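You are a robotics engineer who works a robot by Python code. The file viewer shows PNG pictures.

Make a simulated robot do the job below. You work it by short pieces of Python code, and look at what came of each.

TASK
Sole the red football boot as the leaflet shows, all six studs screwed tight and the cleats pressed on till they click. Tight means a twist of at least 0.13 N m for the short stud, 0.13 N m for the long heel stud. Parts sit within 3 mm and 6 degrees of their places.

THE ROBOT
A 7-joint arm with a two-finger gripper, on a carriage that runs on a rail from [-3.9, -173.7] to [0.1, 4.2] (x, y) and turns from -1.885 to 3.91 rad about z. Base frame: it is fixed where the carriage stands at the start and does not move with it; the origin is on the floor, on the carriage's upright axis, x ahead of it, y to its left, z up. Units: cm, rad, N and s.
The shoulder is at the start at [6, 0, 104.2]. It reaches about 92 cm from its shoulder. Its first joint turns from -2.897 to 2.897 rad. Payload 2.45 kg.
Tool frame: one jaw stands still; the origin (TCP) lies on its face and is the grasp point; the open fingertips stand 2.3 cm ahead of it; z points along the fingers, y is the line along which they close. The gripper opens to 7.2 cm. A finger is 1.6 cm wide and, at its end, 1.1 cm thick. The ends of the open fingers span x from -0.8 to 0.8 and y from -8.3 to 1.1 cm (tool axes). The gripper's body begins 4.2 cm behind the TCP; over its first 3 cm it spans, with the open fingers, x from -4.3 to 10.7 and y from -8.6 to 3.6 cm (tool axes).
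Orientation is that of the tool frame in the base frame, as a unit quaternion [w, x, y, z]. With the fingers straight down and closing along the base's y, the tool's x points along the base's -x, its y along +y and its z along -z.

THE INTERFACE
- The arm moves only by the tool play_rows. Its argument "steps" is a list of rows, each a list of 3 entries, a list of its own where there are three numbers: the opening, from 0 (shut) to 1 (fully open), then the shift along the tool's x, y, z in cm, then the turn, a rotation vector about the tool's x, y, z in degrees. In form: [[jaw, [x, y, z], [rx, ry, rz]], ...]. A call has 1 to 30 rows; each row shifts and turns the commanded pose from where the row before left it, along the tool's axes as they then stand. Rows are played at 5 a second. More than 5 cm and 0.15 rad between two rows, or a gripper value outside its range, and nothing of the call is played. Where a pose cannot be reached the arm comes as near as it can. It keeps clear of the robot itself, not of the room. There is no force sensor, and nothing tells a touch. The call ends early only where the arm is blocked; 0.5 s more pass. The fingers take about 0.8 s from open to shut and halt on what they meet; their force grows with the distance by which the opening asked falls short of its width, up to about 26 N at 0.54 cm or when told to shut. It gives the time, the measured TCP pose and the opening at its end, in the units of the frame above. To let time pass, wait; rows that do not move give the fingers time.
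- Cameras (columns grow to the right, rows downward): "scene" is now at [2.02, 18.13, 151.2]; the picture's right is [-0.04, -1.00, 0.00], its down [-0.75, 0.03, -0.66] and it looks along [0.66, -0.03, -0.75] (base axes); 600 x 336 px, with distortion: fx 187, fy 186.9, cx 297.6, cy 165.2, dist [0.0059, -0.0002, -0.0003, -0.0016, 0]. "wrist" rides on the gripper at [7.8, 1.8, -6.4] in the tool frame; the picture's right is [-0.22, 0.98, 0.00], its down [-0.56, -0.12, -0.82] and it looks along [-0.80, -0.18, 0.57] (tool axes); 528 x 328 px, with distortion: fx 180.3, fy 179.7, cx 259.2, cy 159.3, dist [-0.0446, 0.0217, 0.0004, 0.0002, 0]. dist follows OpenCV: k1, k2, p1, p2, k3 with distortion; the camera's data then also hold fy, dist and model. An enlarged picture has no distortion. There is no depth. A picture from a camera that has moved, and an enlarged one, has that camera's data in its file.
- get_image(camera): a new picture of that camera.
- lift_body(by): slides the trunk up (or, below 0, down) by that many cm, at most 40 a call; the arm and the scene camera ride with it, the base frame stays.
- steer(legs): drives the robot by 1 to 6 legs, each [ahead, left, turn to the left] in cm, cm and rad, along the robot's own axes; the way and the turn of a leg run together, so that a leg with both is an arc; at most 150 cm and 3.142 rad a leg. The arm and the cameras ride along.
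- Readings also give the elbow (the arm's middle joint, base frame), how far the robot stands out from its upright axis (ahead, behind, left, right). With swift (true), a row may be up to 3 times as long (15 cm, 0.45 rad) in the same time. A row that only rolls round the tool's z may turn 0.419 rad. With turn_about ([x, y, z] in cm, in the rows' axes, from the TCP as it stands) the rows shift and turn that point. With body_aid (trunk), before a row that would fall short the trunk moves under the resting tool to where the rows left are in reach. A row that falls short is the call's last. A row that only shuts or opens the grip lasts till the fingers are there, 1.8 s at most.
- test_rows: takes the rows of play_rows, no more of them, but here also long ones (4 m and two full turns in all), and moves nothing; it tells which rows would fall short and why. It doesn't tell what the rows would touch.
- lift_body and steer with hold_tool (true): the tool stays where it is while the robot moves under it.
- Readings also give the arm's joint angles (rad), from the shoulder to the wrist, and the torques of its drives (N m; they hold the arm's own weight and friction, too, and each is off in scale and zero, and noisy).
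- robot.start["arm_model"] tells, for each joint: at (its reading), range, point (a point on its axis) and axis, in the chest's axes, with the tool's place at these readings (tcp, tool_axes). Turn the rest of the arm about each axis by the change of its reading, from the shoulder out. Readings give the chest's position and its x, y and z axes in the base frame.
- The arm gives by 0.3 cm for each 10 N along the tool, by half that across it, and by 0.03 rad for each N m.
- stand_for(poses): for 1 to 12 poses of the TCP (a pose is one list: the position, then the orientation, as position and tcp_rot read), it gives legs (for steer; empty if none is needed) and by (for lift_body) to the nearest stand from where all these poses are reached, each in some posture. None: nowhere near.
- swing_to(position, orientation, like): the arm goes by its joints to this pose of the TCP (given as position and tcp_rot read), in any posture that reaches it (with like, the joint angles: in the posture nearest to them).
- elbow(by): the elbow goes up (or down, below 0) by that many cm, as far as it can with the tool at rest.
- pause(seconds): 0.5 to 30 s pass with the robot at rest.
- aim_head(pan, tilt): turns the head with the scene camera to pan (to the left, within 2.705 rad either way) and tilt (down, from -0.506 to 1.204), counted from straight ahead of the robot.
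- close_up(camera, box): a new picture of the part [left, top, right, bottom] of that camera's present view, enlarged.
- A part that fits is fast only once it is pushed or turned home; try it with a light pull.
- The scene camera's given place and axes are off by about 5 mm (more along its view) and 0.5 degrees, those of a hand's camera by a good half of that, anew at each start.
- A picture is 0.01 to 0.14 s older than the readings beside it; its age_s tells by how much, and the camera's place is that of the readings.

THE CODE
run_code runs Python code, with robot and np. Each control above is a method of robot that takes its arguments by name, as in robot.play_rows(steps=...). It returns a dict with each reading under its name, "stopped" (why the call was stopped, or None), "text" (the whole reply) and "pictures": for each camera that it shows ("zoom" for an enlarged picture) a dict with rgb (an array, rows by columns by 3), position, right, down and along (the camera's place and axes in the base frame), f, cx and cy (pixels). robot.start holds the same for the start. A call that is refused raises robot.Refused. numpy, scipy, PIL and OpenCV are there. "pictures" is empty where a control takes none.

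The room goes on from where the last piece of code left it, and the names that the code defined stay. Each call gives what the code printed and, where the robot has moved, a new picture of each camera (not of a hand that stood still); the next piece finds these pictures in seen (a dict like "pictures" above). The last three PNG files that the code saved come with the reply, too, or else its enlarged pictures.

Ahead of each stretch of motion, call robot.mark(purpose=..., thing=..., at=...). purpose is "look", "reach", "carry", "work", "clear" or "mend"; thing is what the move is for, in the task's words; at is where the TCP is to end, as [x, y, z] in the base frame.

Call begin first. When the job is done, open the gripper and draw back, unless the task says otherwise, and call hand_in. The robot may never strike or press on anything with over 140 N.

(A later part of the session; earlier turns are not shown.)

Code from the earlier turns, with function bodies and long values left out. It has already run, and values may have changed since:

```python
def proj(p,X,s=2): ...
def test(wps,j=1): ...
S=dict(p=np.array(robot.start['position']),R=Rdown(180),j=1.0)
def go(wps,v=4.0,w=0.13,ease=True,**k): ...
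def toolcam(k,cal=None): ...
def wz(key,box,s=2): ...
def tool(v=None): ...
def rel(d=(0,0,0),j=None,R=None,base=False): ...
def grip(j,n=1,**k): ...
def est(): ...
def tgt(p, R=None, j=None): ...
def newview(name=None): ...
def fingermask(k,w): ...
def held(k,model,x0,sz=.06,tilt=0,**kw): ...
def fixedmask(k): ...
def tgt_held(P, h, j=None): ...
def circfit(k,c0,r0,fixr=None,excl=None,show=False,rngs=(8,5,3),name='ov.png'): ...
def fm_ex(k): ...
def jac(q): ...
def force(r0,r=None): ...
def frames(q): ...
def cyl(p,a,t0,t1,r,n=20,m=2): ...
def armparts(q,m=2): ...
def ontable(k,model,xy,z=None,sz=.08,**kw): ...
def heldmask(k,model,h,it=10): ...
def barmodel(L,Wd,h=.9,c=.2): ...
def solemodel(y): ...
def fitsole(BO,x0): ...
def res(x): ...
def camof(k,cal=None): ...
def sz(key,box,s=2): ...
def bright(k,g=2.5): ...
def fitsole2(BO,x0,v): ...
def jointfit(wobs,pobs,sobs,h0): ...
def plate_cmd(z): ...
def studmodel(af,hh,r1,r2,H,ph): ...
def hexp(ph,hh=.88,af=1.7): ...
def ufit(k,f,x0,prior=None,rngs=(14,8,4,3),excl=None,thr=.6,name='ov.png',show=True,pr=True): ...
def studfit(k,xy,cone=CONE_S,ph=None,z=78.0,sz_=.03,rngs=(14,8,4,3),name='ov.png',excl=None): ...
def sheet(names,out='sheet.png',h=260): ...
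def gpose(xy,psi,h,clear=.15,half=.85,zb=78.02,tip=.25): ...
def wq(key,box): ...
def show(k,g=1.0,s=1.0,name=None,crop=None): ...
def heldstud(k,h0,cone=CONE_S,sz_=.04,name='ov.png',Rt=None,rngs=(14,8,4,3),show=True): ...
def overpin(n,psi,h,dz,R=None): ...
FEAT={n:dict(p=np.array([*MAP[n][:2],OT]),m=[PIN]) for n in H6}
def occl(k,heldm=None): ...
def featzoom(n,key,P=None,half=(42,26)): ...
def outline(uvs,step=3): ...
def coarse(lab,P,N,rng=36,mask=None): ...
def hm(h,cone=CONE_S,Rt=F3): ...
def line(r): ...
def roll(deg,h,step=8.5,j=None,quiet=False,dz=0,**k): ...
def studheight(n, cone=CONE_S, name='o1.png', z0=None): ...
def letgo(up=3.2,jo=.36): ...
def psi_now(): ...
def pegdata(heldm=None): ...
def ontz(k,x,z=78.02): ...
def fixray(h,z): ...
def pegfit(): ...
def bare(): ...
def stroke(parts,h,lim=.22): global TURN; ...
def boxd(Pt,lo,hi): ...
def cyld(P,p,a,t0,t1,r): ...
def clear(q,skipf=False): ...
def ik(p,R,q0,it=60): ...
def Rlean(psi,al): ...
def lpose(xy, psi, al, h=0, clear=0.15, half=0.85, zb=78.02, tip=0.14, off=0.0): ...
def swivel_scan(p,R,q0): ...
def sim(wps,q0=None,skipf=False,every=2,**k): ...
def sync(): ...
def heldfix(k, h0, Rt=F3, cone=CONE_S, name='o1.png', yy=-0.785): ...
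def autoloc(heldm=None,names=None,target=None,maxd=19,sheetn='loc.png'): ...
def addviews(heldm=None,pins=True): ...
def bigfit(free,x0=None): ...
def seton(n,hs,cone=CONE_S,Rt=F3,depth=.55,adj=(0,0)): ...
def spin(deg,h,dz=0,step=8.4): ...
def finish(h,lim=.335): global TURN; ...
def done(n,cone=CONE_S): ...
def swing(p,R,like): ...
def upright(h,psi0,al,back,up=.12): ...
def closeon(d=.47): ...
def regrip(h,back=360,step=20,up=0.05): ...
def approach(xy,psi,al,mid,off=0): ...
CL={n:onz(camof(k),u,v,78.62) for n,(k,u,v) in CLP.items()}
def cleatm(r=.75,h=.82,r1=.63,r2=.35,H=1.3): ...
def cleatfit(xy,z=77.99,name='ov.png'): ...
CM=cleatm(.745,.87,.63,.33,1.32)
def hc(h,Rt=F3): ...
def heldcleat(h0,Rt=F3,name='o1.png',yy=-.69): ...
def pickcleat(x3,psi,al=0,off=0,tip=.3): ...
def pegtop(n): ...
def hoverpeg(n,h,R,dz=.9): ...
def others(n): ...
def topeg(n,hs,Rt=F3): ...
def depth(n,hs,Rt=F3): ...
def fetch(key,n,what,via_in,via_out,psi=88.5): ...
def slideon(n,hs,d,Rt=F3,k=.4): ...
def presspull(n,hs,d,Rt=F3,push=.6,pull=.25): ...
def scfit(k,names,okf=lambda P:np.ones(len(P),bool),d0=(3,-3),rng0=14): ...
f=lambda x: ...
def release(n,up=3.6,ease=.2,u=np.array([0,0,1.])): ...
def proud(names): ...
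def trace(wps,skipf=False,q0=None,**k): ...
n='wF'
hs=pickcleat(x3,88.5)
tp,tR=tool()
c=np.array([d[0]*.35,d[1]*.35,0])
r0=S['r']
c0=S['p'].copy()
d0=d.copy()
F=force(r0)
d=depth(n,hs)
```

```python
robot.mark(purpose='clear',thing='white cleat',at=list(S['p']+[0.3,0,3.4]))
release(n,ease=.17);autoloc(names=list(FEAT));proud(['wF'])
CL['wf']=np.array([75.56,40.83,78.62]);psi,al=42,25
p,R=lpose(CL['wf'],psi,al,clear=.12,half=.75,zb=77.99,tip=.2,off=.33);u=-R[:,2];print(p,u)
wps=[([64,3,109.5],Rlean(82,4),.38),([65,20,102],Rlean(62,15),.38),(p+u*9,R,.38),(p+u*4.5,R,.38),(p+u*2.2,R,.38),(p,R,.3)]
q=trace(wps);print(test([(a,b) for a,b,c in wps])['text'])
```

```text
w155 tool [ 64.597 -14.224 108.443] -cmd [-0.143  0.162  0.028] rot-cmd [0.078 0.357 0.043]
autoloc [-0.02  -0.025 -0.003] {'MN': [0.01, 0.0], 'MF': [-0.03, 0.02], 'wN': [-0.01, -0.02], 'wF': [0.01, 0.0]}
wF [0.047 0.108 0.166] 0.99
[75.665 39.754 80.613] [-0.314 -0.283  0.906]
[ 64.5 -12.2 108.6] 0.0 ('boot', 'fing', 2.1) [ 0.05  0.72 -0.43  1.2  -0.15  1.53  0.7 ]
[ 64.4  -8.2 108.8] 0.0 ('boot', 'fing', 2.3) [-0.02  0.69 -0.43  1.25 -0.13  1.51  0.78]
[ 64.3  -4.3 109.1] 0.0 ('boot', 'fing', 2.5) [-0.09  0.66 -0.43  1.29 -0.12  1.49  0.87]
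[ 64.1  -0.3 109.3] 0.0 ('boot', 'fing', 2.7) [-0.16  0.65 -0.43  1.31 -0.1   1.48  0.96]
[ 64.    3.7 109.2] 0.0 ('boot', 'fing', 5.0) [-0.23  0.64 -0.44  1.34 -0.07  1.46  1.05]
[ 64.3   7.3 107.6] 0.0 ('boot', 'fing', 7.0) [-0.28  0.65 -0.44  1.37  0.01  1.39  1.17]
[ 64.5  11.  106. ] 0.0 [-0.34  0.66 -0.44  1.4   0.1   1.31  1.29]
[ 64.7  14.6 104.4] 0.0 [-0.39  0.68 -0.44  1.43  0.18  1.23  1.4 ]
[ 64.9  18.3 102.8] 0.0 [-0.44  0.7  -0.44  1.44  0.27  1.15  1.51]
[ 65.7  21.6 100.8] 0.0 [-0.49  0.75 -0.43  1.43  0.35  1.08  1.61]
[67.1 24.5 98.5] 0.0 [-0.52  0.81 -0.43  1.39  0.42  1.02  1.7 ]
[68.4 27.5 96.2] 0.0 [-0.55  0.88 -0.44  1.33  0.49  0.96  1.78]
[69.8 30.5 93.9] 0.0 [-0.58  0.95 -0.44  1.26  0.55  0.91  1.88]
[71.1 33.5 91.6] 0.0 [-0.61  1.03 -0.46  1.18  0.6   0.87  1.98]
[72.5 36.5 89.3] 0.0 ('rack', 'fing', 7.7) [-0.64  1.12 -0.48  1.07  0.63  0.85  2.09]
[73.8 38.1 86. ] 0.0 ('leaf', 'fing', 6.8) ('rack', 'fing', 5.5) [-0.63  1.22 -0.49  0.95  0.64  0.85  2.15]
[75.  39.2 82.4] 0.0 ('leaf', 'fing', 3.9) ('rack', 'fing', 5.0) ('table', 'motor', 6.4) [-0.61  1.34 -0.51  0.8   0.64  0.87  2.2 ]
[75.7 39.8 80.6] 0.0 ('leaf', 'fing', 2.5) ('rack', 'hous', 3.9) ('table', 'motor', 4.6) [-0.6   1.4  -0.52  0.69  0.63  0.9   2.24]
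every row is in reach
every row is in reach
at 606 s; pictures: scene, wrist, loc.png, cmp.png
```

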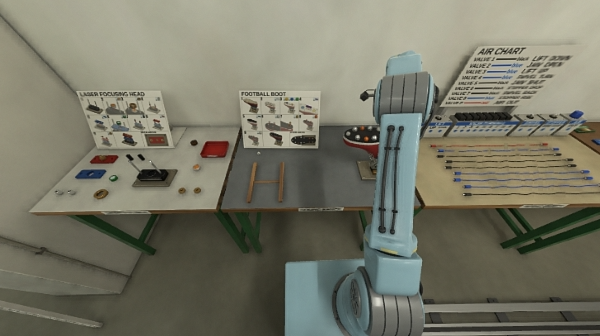

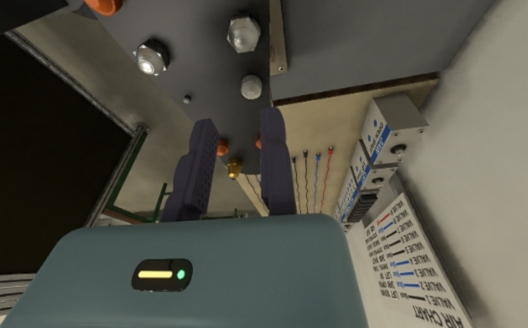

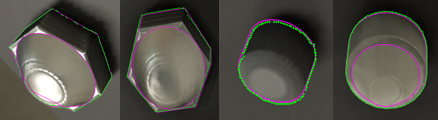

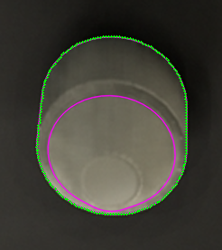

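```python
robot.mark(purpose='reach',thing='white cleat',at=list(p))
go(wps[:4],quiet=True);go([wps[4]],v=.8,ease=False)
newview();sync();x3=cleatfit(CL['wf'],name='_a.png');print(clear(S['r']['joint angles']))
sz('tab',[215,110,305,180])
```

```text
t 611.4 pos [74.74, 38.99, 82.54] err [-0.234 -0.142 -0.066] rerr [-0.164  0.173  0.141] w 2.77 stop None
  q [-0.616, 1.318, -0.496, 0.833, 0.642, 0.859, 2.187] tq [-1.06, -31.25, -1.76, -5.83, 0.3, -0.29, 0.09] chest [0.01, 4.0, 104.23]
w156 tool [74.703 38.96  82.552] -cmd [-0.271 -0.171 -0.055] rot-cmd [-0.142  0.213  0.217]
ufit [75.635 40.761 78.054] inl 1.0
cleat [75.618 40.761 77.99 ]
{'boot': ('fb', 26.3), 'leaf': ('fing', 4.3), 'rack': ('fing', 4.6), 'table': ('motor', 6.5)}
at 611 s; pictures: scene, wrist, _a.png, tab.png
```

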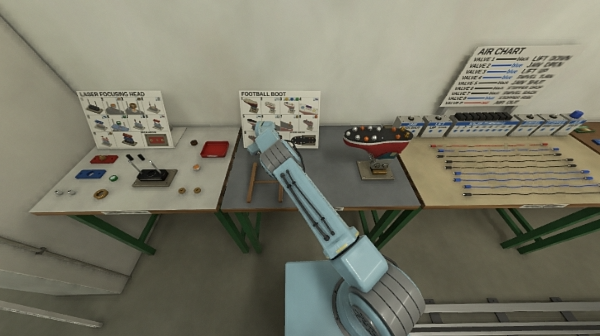

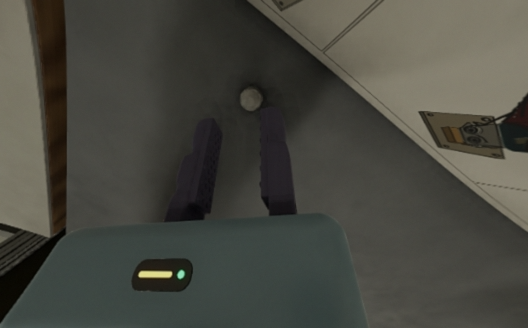

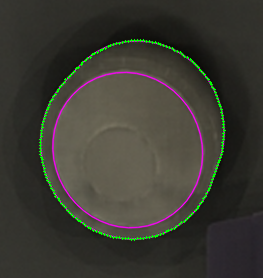

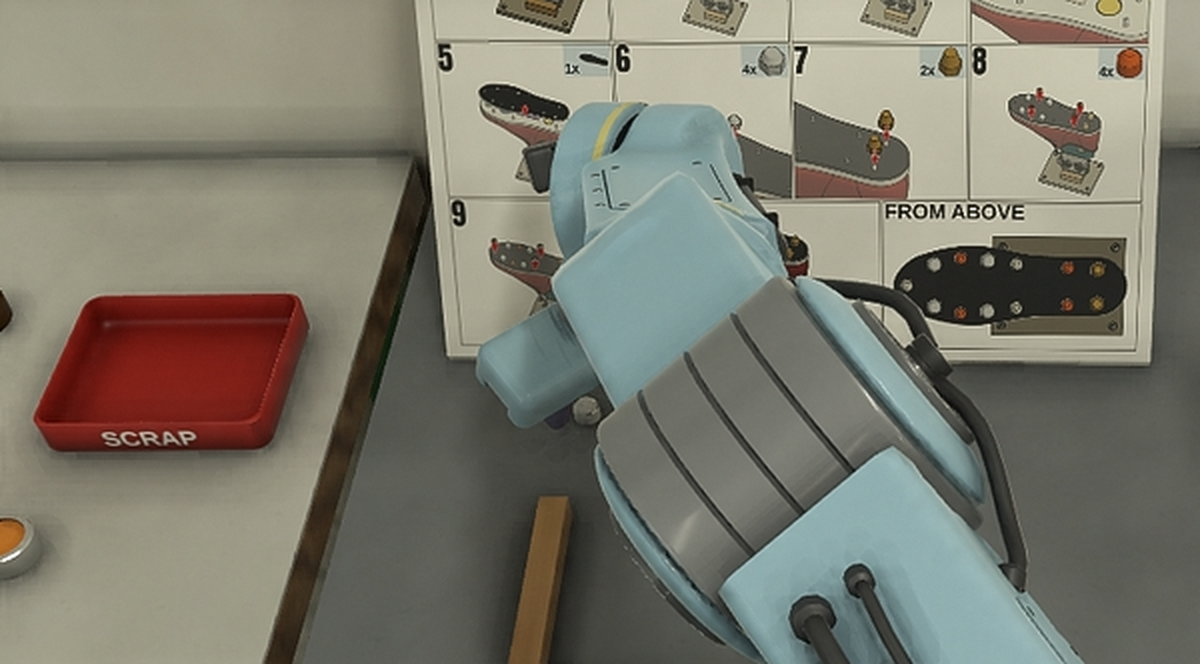

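```python
Rt=Rlean(0,al).T
pg,_=lpose(x3,psi,al,clear=.14,half=.75,zb=77.99,tip=.2,off=.3);b=np.array([-.12,-.08,0]);print(pg,R.T@(x3-pg))
go([tgt(pg+b+u*1.0+[0,0,.1],R=R,j=.33),tgt(pg+b,R=R,j=.3)],v=.5,ease=False)
newview();x4=cleatfit(x3,name='_a.png');tp,tR=tool();print(tp-pg,tR.T@(x4-tp));wz('k2',[205,80,305,150])
```

```text
[75.714 39.65  80.613] [-0.499 -0.89   2.661]
t 613.0 pos [75.9, 39.62, 80.64] err [0.306 0.05  0.027] rerr [-0.164  0.173  0.141] w 2.21 stop None
  q [-0.597, 1.401, -0.518, 0.693, 0.62, 0.902, 2.238] tq [-1.29, -30.71, -1.84, -6.37, 0.16, -0.14, 0.17] chest [0.02, 4.0, 104.23]
w157 tool [75.793 39.652 80.698] -cmd [0.199 0.082 0.085] rot-cmd [-0.093  0.158  0.166]
ufit [75.695 40.832 78.125] inl 0.98
cleat [75.638 40.825 77.99 ]
[0.079 0.002 0.085] [-0.527 -0.971  2.741]
at 613 s; pictures: scene, wrist, _a.png, k2.png
```

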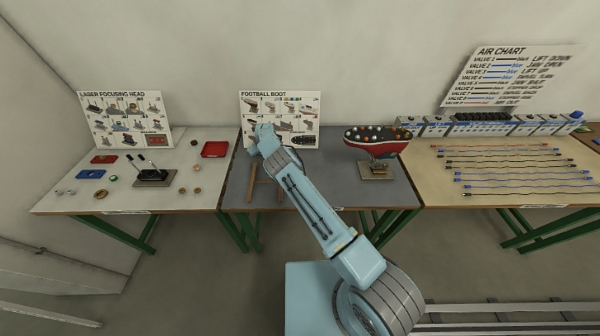

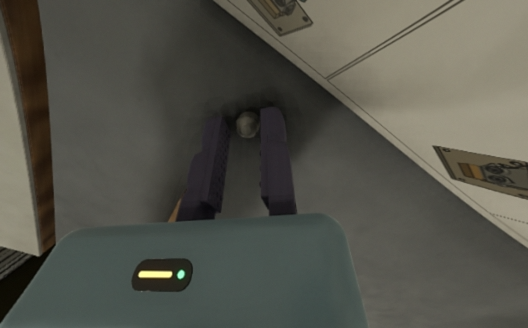

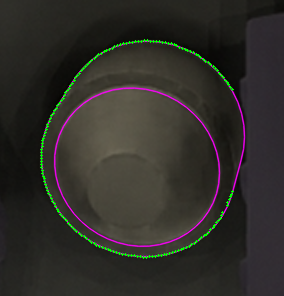

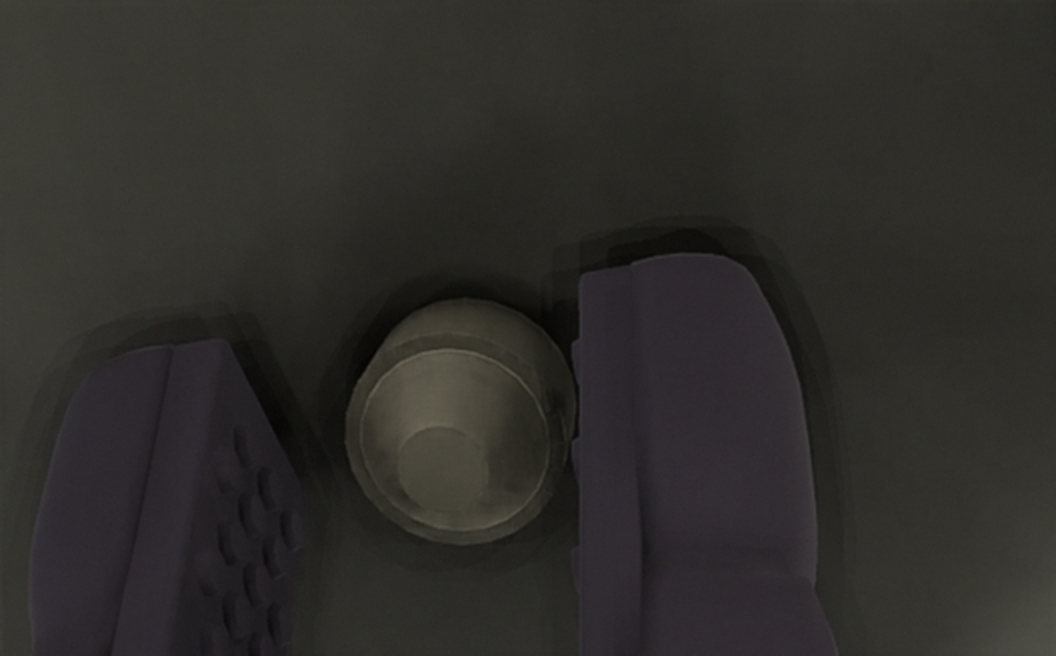

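```python
go([(S['p']+R@[0,-.08,0]+[0,0,-.05],R,.27)],v=.3,ease=False,quiet=True);grip(0,quiet=True);line(S['r'])
newview();sync();tp,tR=tool();h0=tR.T@(x4+[0,0,.03]-tp);print(h0)
hs=heldcleat(h0,Rt);wz('k2',[205,80,305,150])
```

```text
t 614.3 err [ 0.31 -0.01  0.02] z 80.58 lag [ 0.1 -0.2 -0.1] w 1.37 q7 2.238 tq [-1.24, -31.33, -1.67, -6.09, 0.2, -0.27, 0.13]
w158 tool [75.767 39.691 80.591] -cmd [0.227 0.061 0.028] rot-cmd [-0.096  0.164  0.194]
[-0.474 -0.925  2.614]
ufit [-0.802 -0.762  3.043] inl 0.77
held [-0.564 -0.693  2.791] -0.35
at 614 s; pictures: scene, wrist, o1.png, k2.png
```

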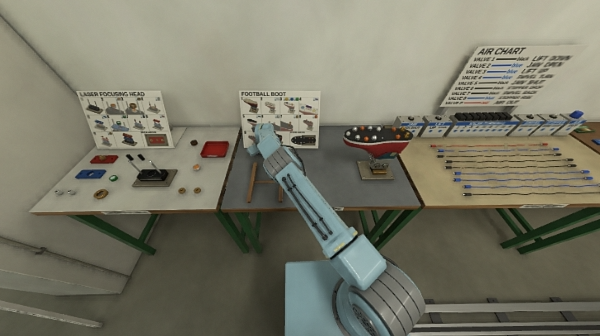

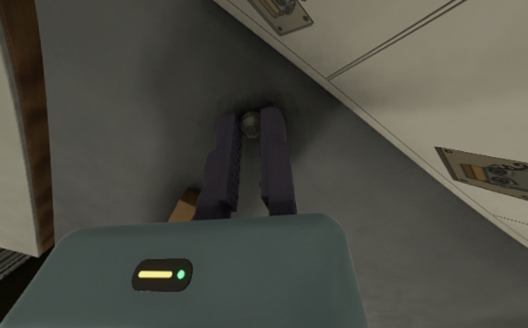

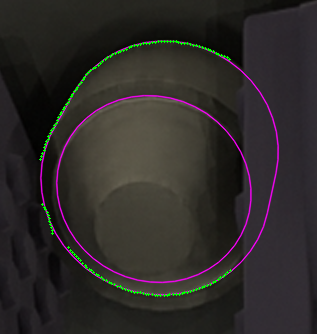

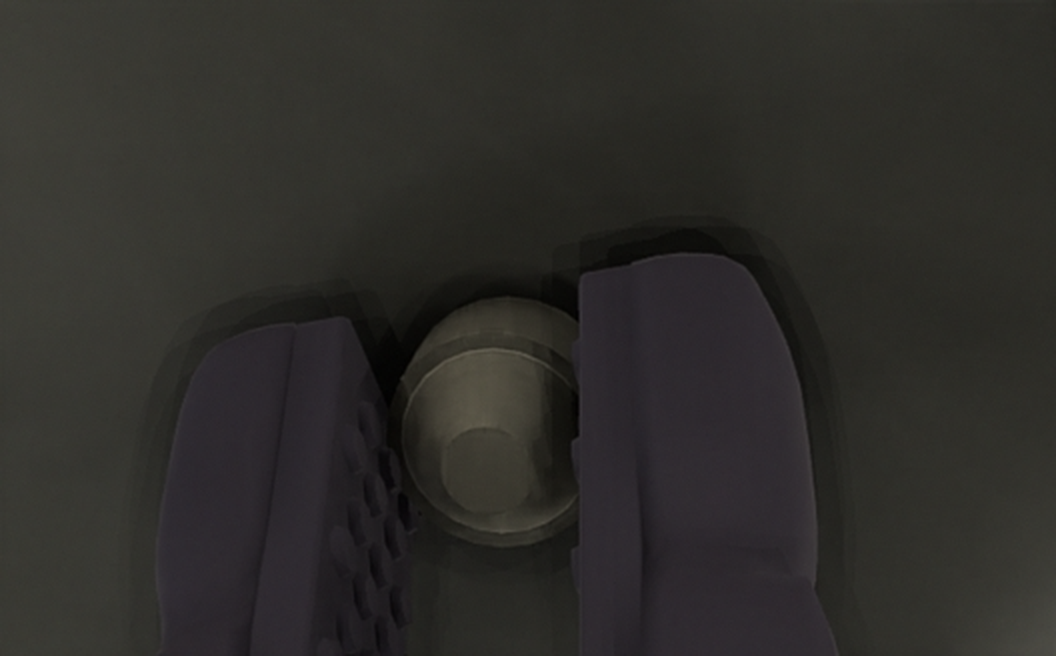

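```python
def held2(h0,Rt,name='o1.png',rngs=(6,4,3)):
    wq('k',[205,80,295,145]);c=toolcam('k');f=lambda x:[proj(c,m@Rt.T+x[:3]) for m in CM]
    return ufit('k',f,np.array(h0,float),None,rngs,fm_ex('k'),name=name)[0]
h1=held2([-.45,-.66,2.58],Rt)
hs=np.array([-.49,-.67,2.64])
n='wN';R1=Rlean(88.5,al);p1=hoverpeg(n,hs,R1);print(p1)
wps=[(S['p']+u*4,R,0),(S['p']+u*9,R,0),([63,18,103],Rlean(62,al),0),([60,3,109.5],Rlean(78,al),0),(p1+[0,3,3],R1,0),(p1+[0,0,1.6],R1,0)]
q=trace(wps+[(p1,R1,0),(p1-[0,0,1.4],R1,0)],skipf=True);print(test([(a,b) for a,b,c in wps])['text'])
```

```text
ufit [-0.378 -0.625  2.512] inl 0.88
[ 59.026 -14.814 106.08 ]
[75.2 39.2 82.3] 0.0 ('leaf', 'cam', 4.9) ('rack', 'hous', 5.5) ('table', 'motor', 6.3) [-0.61  1.34 -0.51  0.79  0.63  0.88  2.21]
[74.  38.1 85.8] 0.0 ('leaf', 'cam', 7.7) [-0.63  1.23 -0.49  0.93  0.64  0.85  2.16]
[72.7 36.7 89.1] 0.0 [-0.63  1.13 -0.48  1.06  0.64  0.84  2.1 ]
[71.3 33.9 91.2] 0.0 [-0.6   1.03 -0.43  1.2   0.65  0.81  1.97]
[69.8 31.1 93.3] 0.0 [-0.56  0.94 -0.39  1.31  0.65  0.8   1.86]
[68.3 28.2 95.4] 0.0 [-0.52  0.86 -0.36  1.41  0.63  0.81  1.75]
[66.8 25.4 97.5] 0.0 [-0.47  0.78 -0.34  1.49  0.61  0.84  1.65]
[65.4 22.6 99.6] 0.0 [-0.42  0.71 -0.32  1.55  0.58  0.87  1.56]
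[ 63.9  19.7 101.7] 0.0 [-0.37  0.64 -0.31  1.6   0.54  0.92  1.47]
[ 62.7  16.7 103.6] 0.0 [-0.31  0.59 -0.3   1.63  0.49  0.99  1.37]
[ 62.   13.2 105.1] 0.0 ('boot', 'motor', 7.7) [-0.24  0.56 -0.28  1.63  0.43  1.07  1.25]
[ 61.4   9.8 106.6] 0.0 ('boot', 'motor', 6.2) [-0.16  0.54 -0.27  1.62  0.37  1.16  1.14]
[ 60.7   6.3 108.1] 0.0 ('boot', 'motor', 5.9) [-0.08  0.52 -0.26  1.6   0.3   1.26  1.02]
[ 60.    2.9 109.5] 0.0 ('boot', 'motor', 7.4) [-0.01  0.51 -0.25  1.57  0.23  1.37  0.9 ]
[ 59.7  -0.9 109.4] 0.0 ('boot', 'motor', 7.2) [ 0.07  0.53 -0.24  1.53  0.18  1.44  0.78]
[ 59.5  -4.8 109.3] 0.0 ('boot', 'motor', 7.0) [ 0.15  0.56 -0.23  1.49  0.13  1.52  0.67]
[ 59.2  -8.6 109.2] 0.0 ('boot', 'motor', 6.9) [ 0.23  0.59 -0.22  1.43  0.07  1.6   0.56]
[ 59.  -12.3 108.8] 0.0 ('boot', 'motor', 7.0) [ 0.3   0.63 -0.21  1.36  0.02  1.67  0.45]
[ 59.  -14.8 106.6] 0.0 ('boot', 'motor', 4.4) [ 0.34  0.68 -0.21  1.35  0.03  1.65  0.41]
[ 59.  -14.8 104.7] 0.0 ('boot', 'motor', 2.4) [ 0.34  0.7  -0.21  1.38  0.06  1.6   0.41]
every row is in reach
every row is in reach
at 614 s; pictures: scene, wrist, o1.png
```

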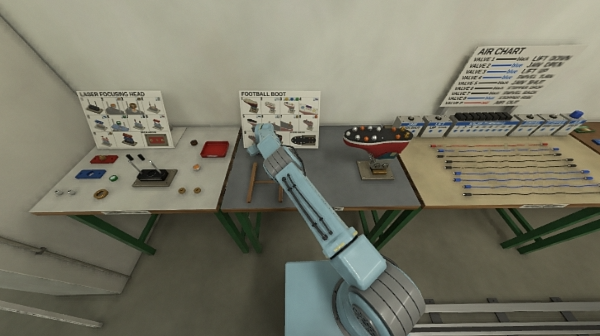

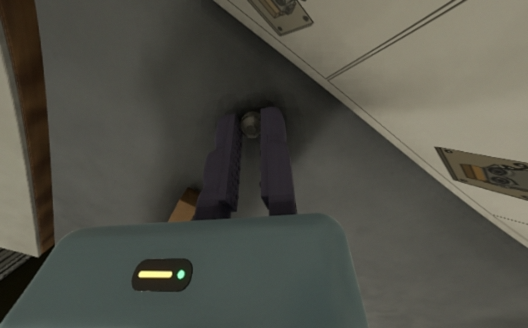

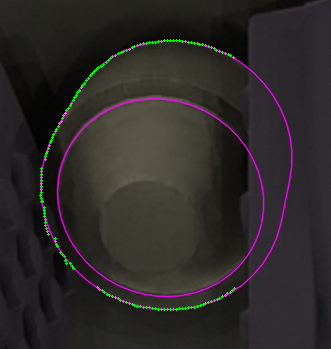

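```python
hs=np.array([-.495,-.66,2.635]);p1=hoverpeg(n,hs,R1)
robot.mark(purpose='carry',thing='white cleat',at=list(p1-[0,0,1.4]))
go(wps,quiet=True);go([(p1,R1,0)],v=.6,ease=False)
newview();h2=held2([-.4,-.63,2.53],Rt)
autoloc(hc(hs,Rt),names=list(FEAT),target=n);tp,tR=tool();print(tp+tR@hs-pegtop(n));sync();print(clear(S['r']['joint angles'],True))
sz('bt2',[335,95,435,165])
```

```text
t 619.5 pos [59.28, -14.83, 106.06] err [ 0.264 -0.023 -0.017] rerr [0.085 0.077 0.023] w 1.37 stop None
  q [0.344, 0.689, -0.208, 1.349, 0.033, 1.641, 0.412] tq [-1.41, -23.69, -0.03, -6.43, 0.27, 0.38, 0.17] chest [0.03, 4.0, 104.23]
w159 tool [ 59.256 -14.905 106.   ] -cmd [ 0.24  -0.099 -0.077] rot-cmd [ 0.08   0.113 -0.019]
ufit [-0.365 -0.62   2.497] inl 0.9
autoloc [-0.045  0.072 -0.033] {'MN': [0.01, -0.0], 'MF': [-0.01, 0.01], 'wF': [0.01, -0.01], 'hF': [0.0, -0.01]}
[ 0.191 -0.023  0.792]
{'boot': ('motor', 3.7), 'leaf': ('cam', 36.0), 'rack': ('cam', 49.5), 'table': ('motor', 29.9)}
at 620 s; pictures: scene, wrist, o1.png, loc.png, bt2.png
```

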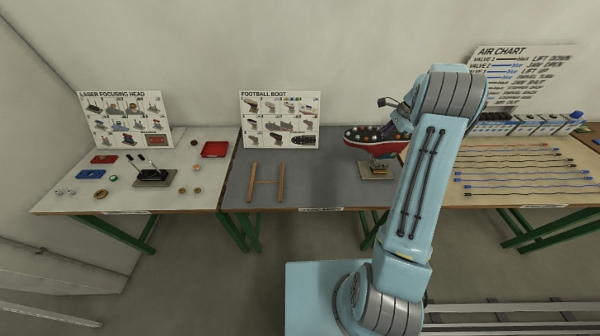

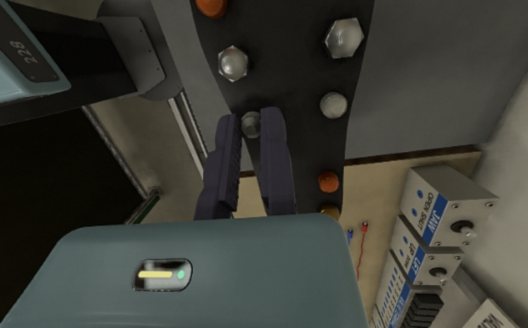

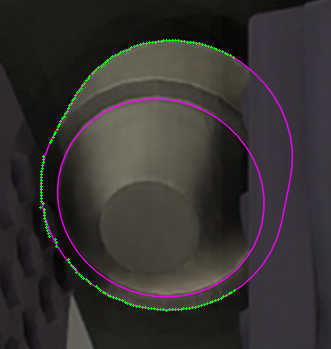

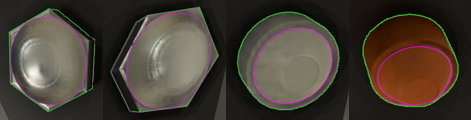

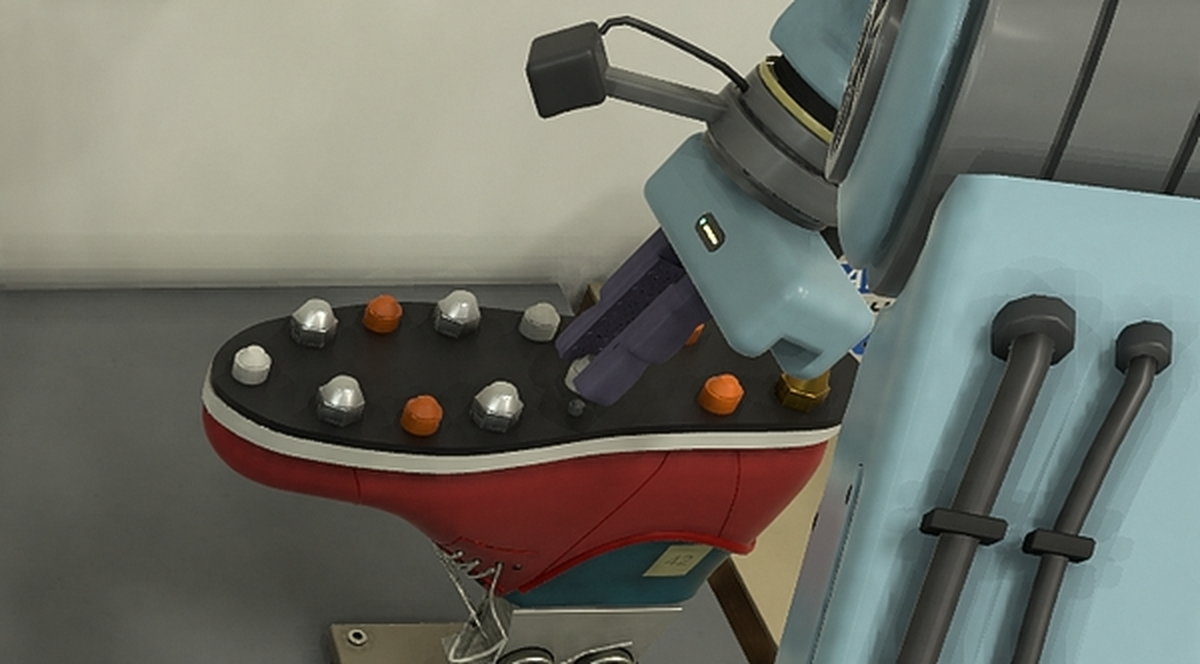

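```python
go([tgt_held(pegtop(n)+[.09,0,.5],hs),tgt_held(pegtop(n)+[.09,0,.15],hs)],v=.3,ease=False,quiet=True)
newview();autoloc(hc(hs,Rt),names=others(n));tp,tR=tool();d=tp+tR@hs-pegtop(n);print('over',d);sz('bt2',[368,124,396,140])
```

```text
w160 tool [ 59.089 -14.895 105.428] -cmd [-0.022 -0.083  0.103] rot-cmd [ 0.109  0.073 -0.072]
autoloc [-0.047  0.069 -0.001] {'MN': [0.01, -0.0], 'MF': [-0.01, 0.01], 'wF': [0.01, -0.01], 'hF': [-0.0, -0.0]}
over [ 0.024 -0.013  0.252]
at 620 s; pictures: scene, wrist, loc.png, bt2.png
```

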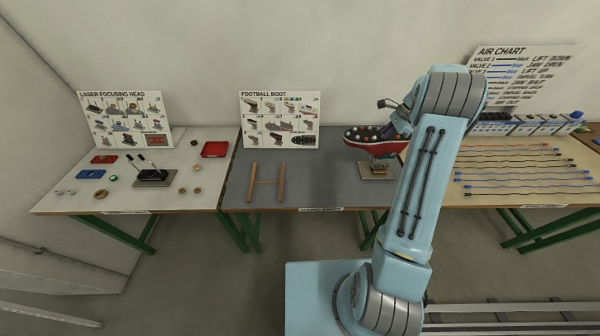

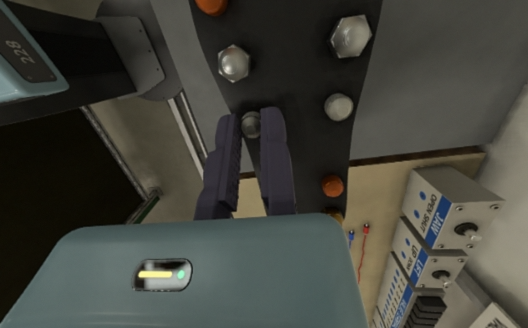

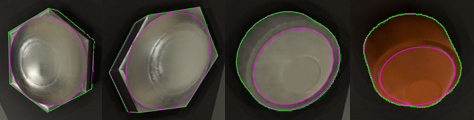

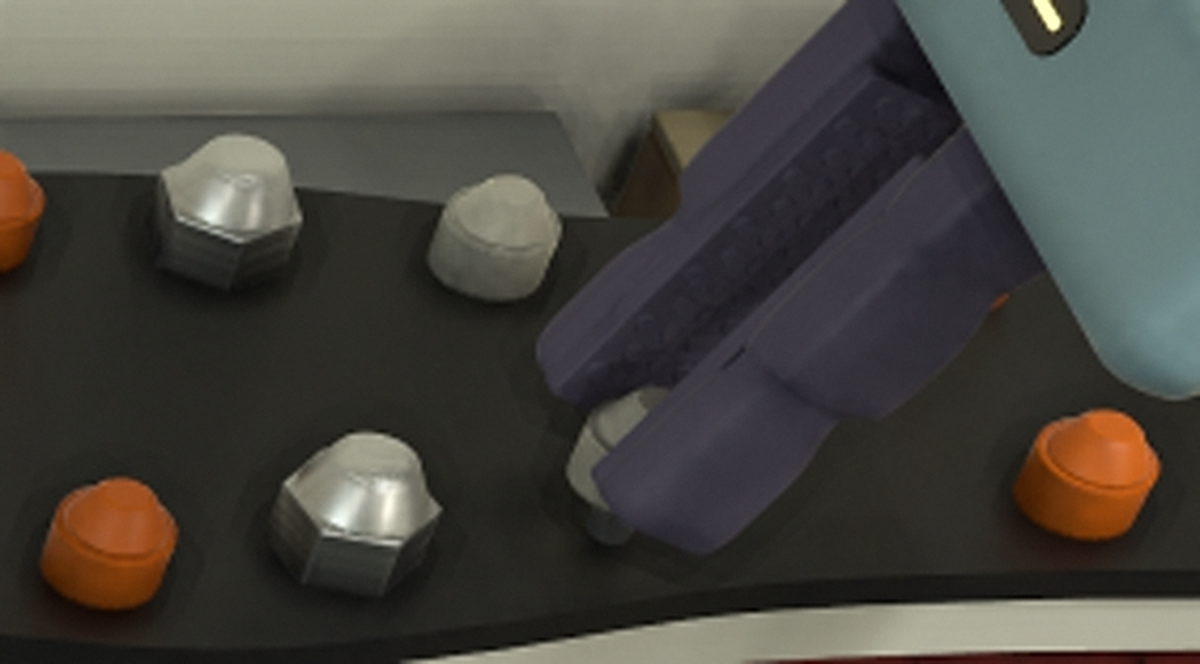

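```python
r0=S['r'];robot.mark(purpose='work',thing='white cleat',at=list(tgt_held(FEAT[n]['p'],hs)[0]))
go([tgt_held(pegtop(n)+[d[0],d[1],-.36],hs)],v=.17,ease=False,quiet=True)
print(force(r0));d=depth(n,hs,Rt);h2=held2([-.4,-.63,2.53],Rt);sz('bt2',[368,124,396,140])
```

```text
[-0.59   0.765 -0.509]
w161 tool [ 59.05  -15.004 104.861] -cmd [-0.061 -0.193  0.148] rot-cmd [ 0.138  0.102 -0.052]
autoloc [-0.025  0.111 -0.007] {'MN': [0.01, -0.0], 'MF': [-0.01, 0.01], 'wF': [0.01, -0.01], 'hF': [-0.0, -0.0]}
cleat-seat [ 0.004 -0.079  0.179]
ufit [-0.373 -0.622  2.504] inl 0.9
at 621 s; pictures: scene, wrist, loc.png, o1.png, bt2.png
```

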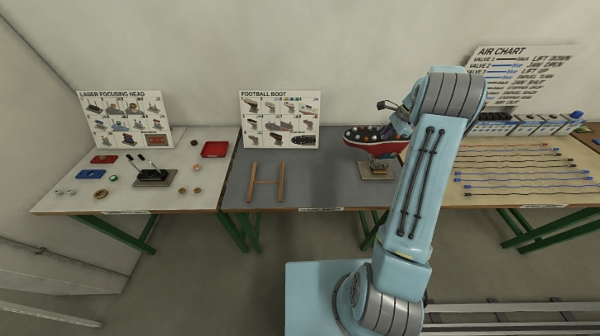

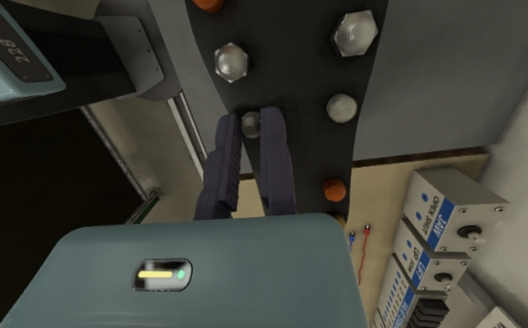

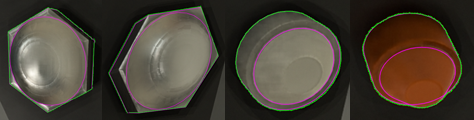

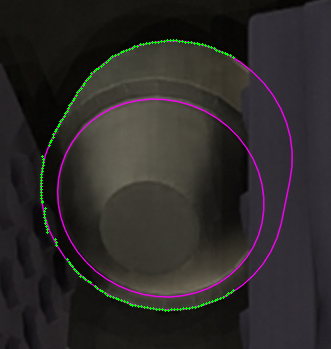

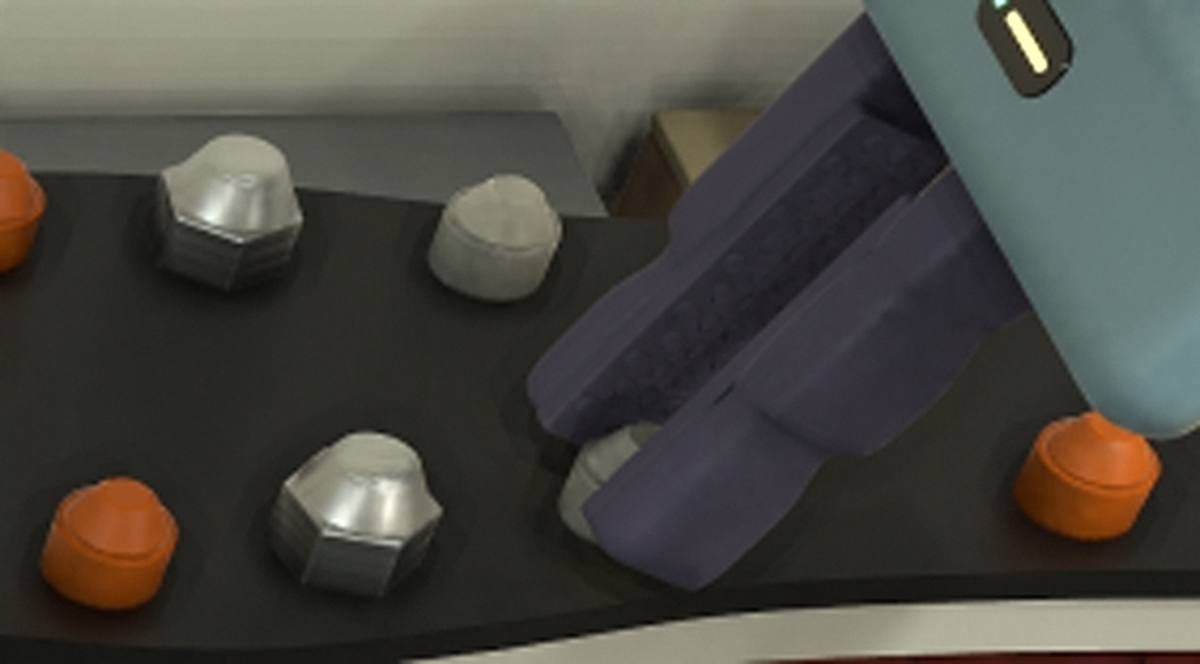

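```python
r0=S['r'];c0=S['p'].copy();d0=d.copy()
go([rel((0,.13,-.92),base=True)],v=.2,ease=False,quiet=True);F=force(r0);print('press',F);d=depth(n,hs,Rt);h2=held2([-.4,-.63,2.53],Rt);sz('bt2',[368,124,396,140])
```

```text
press [ 0.345 -1.611 16.17 ]
w162 tool [ 59.089 -14.899 104.6  ] -cmd [-0.022 -0.218  0.807] rot-cmd [ 0.063 -0.106 -0.064]
autoloc [-0.085  0.063  0.049] {'MN': [0.01, -0.0], 'MF': [-0.01, 0.01], 'wF': [0.01, -0.01], 'hF': [-0.0, 0.0]}
cleat-seat [-0.007 -0.026 -0.029]
ufit [-0.377 -0.621  2.508] inl 0.92
at 623 s; pictures: scene, wrist, loc.png, o1.png, bt2.png
```

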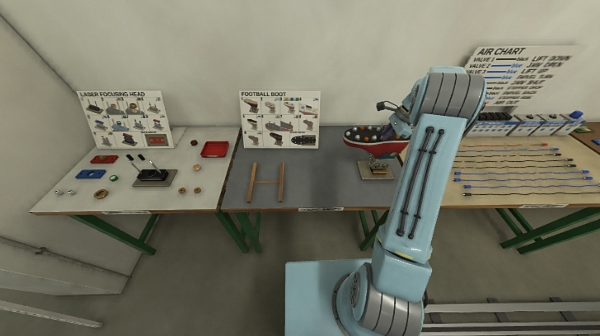

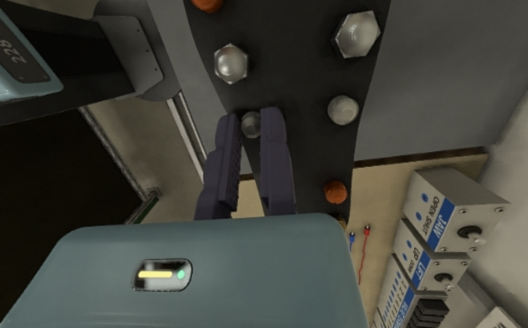

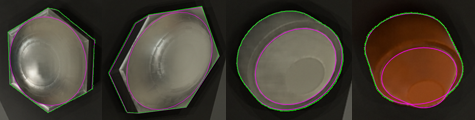

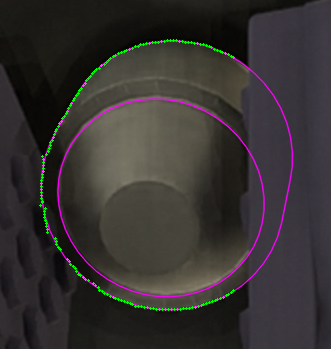

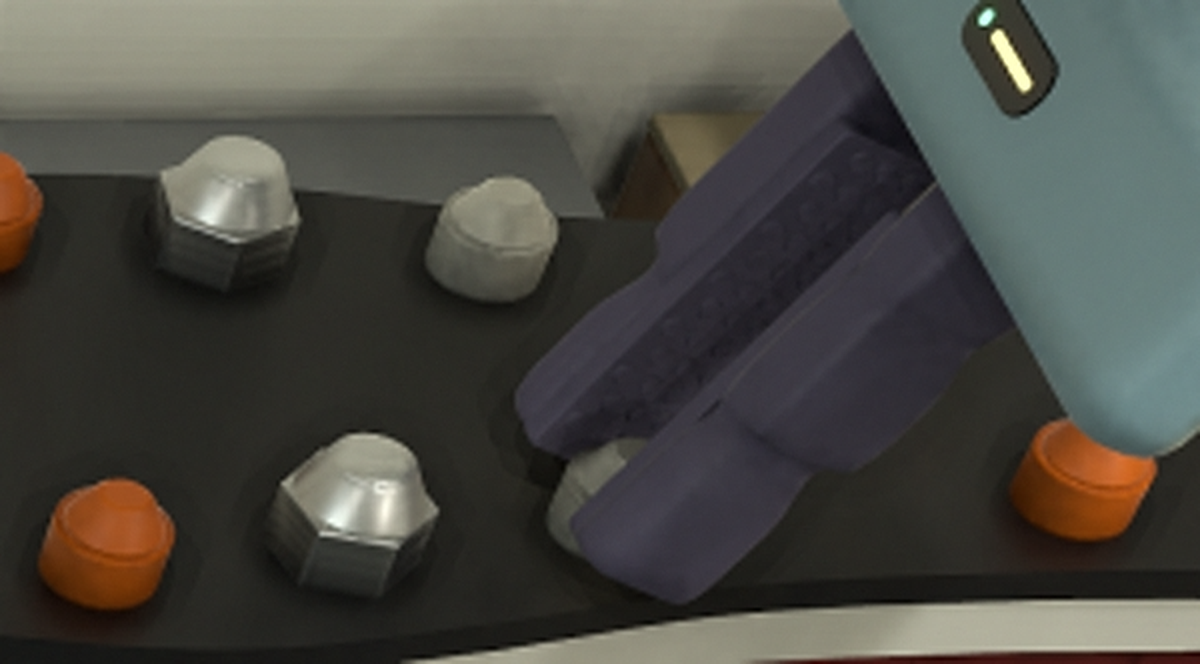

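```python
go([(c0+[0,.04,.18-(d0[2]-d[2])],S['R'],0)],v=.3,ease=False,quiet=True);print('pull',force(r0));d=depth(n,hs,Rt);h2=held2([-.4,-.63,2.53],Rt)
```

```text
pull [ 1.285 -0.786 -2.599]
w163 tool [ 59.085 -14.853 104.681] -cmd [-0.027 -0.081 -0.004] rot-cmd [0.03  0.094 0.034]
autoloc [-0.068  0.017 -0.023] {'MN': [0.0, -0.0], 'MF': [-0.02, 0.01], 'wF': [0.03, -0.02], 'hF': [0.01, 0.01]}
cleat-seat [-0.004 -0.027 -0.018]
ufit [-0.378 -0.622  2.509] inl 0.93
at 623 s; pictures: scene, wrist, loc.png, o1.png
```

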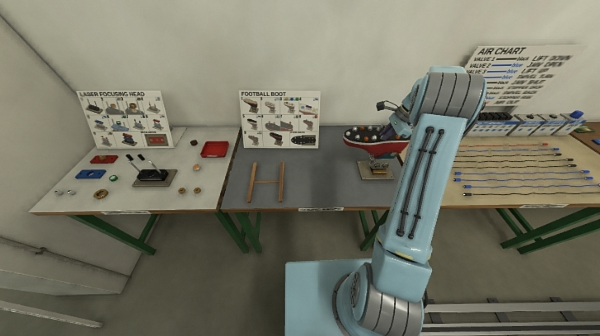

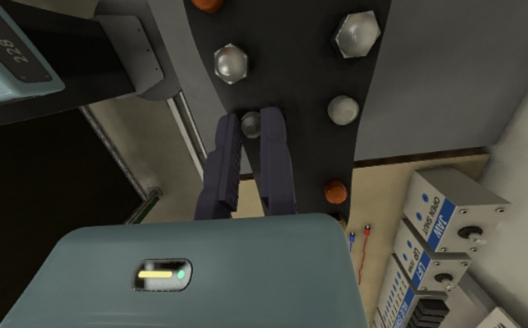

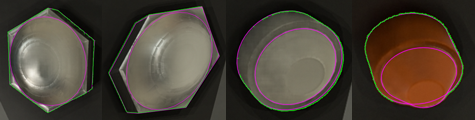

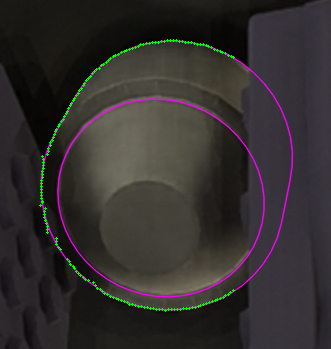

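```python
robot.mark(purpose='clear',thing='white cleat',at=list(S['p']+[0.3,0,3.6]))
release(n,ease=.13,up=3.8);autoloc(names=list(FEAT));proud(['wN','wF','hN','hF','fN','fF'])
sz('bt2',[335,112,420,160])
```

```text
w164 tool [ 59.316 -14.873 108.461] -cmd [-0.095 -0.094  0.107] rot-cmd [-0.054 -0.071 -0.079]
autoloc [ 0.005  0.029 -0.018] {'MN': [0.01, 0.0], 'MF': [-0.01, 0.01], 'wN': [-0.0, -0.01], 'wF': [0.01, -0.01], 'hF': [-0.01, -0.0]}
wN [0.032 0.026 0.159] 1.0
wF [-0.025  0.032  0.169] 1.0
code81:16: RuntimeWarning: invalid value encountered in scalar divide
  d=ud(x,E);sc=(abs(d)<1.2).sum()/len(P)
hN [0. 0. 0.] nan
hF [-0.039  0.138  0.211] 1.0
at 625 s; pictures: scene, wrist, loc.png, cmp.png, bt2.png
```

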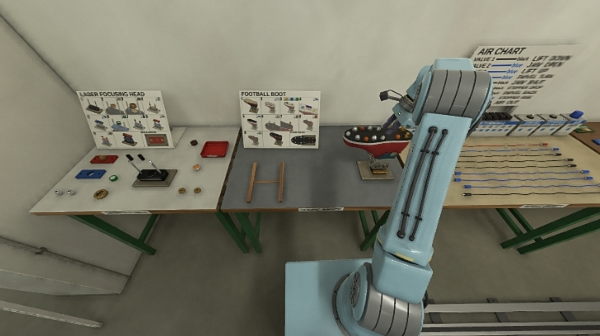

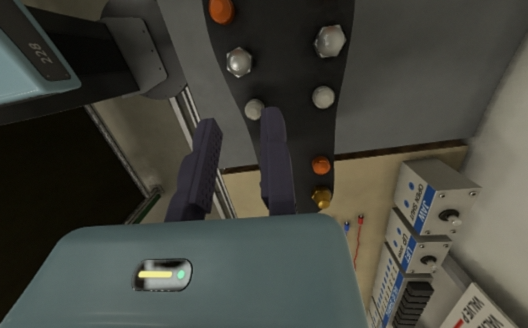

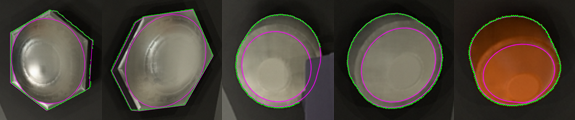

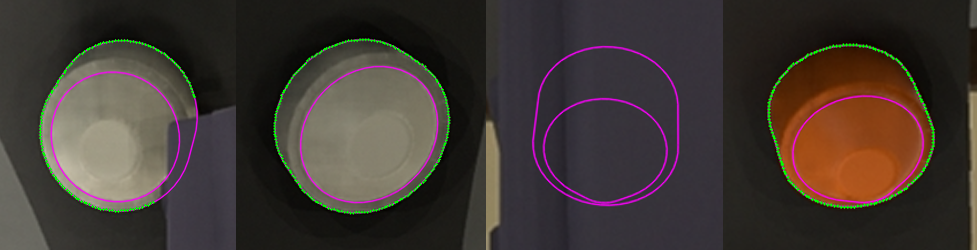

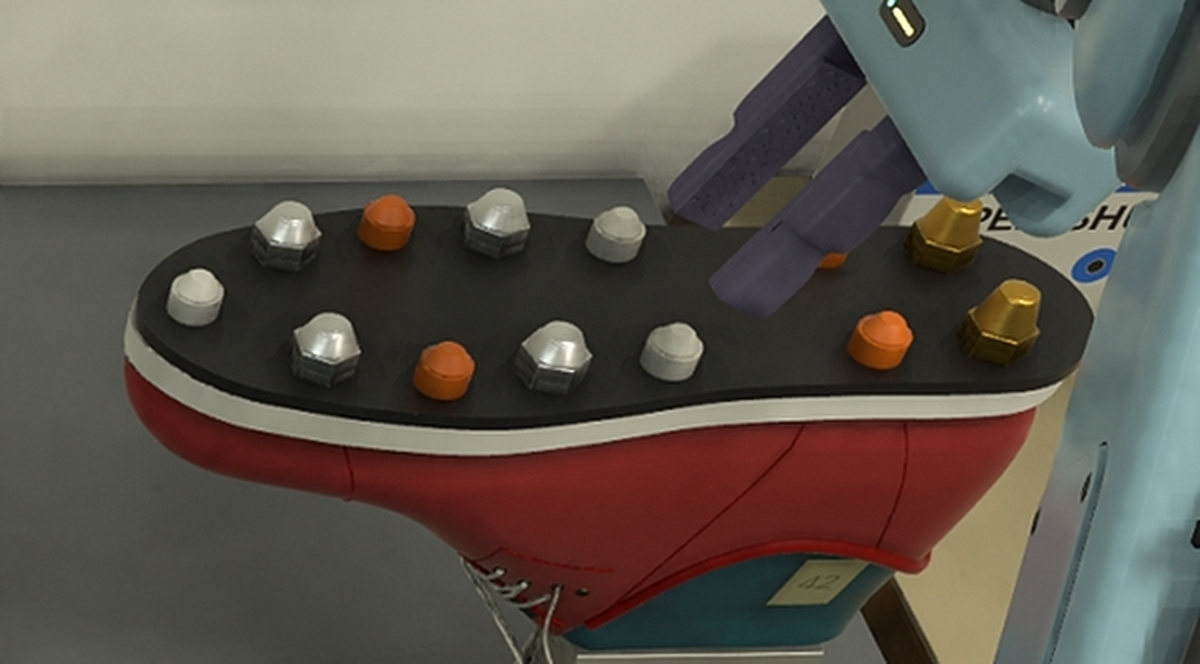

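```python
sz('bt',[340,118,384,143]);o=scfit('bt',('t','TN','TF','fN','fF','MN','MF'),d0=(2,0))
sz('bu',[368,118,412,143]);o=scfit('bu',('MN','wN','wF','hN','HN'),d0=(2,0))
wps=[(S['p']+[-1,0,4],S['R'],.6),([48,-16,120],Rlean(88.5,10),1.0)]
q=trace(wps);print(test([(a,b) for a,b,c in wps])['text'])
```

```text
t [0.3 3.9]
TN [2.2 1. ]
TF [3.1 1.8]
fN [0.8 3. ]
fF [1.  3.7]
MN [0.2 1.1]
MF [0.5 1.9]
MN [1.1 2.8]
wN [1.3 4.7]
wF [1.1 3.4]
hN [-0.3  3.3]
HN [-0.1  0.9]
[ 58.9 -14.9 110.1] 0.0 ('boot', 'fing', 3.5) [ 0.35  0.65 -0.2   1.29 -0.03  1.75  0.41]
[ 57.5 -15.  113. ] 0.0 ('boot', 'fing', 6.4) [ 0.35  0.59 -0.21  1.3  -0.08  1.8   0.4 ]
[ 54.8 -15.3 115. ] 0.0 [ 0.33  0.51 -0.24  1.37 -0.13  1.77  0.42]
[ 52.1 -15.6 117. ] 0.0 [ 0.31  0.42 -0.26  1.44 -0.19  1.74  0.43]
[ 49.4 -15.9 119. ] 0.0 [ 0.29  0.34 -0.29  1.49 -0.25  1.72  0.45]
[ 48. -16. 120.] 0.0 [ 0.28  0.3  -0.3   1.52 -0.28  1.72  0.46]
every row is in reach
every row is in reach
at 625 s; pictures: scene, wrist, bt.png, bu.png, cmp.png
```

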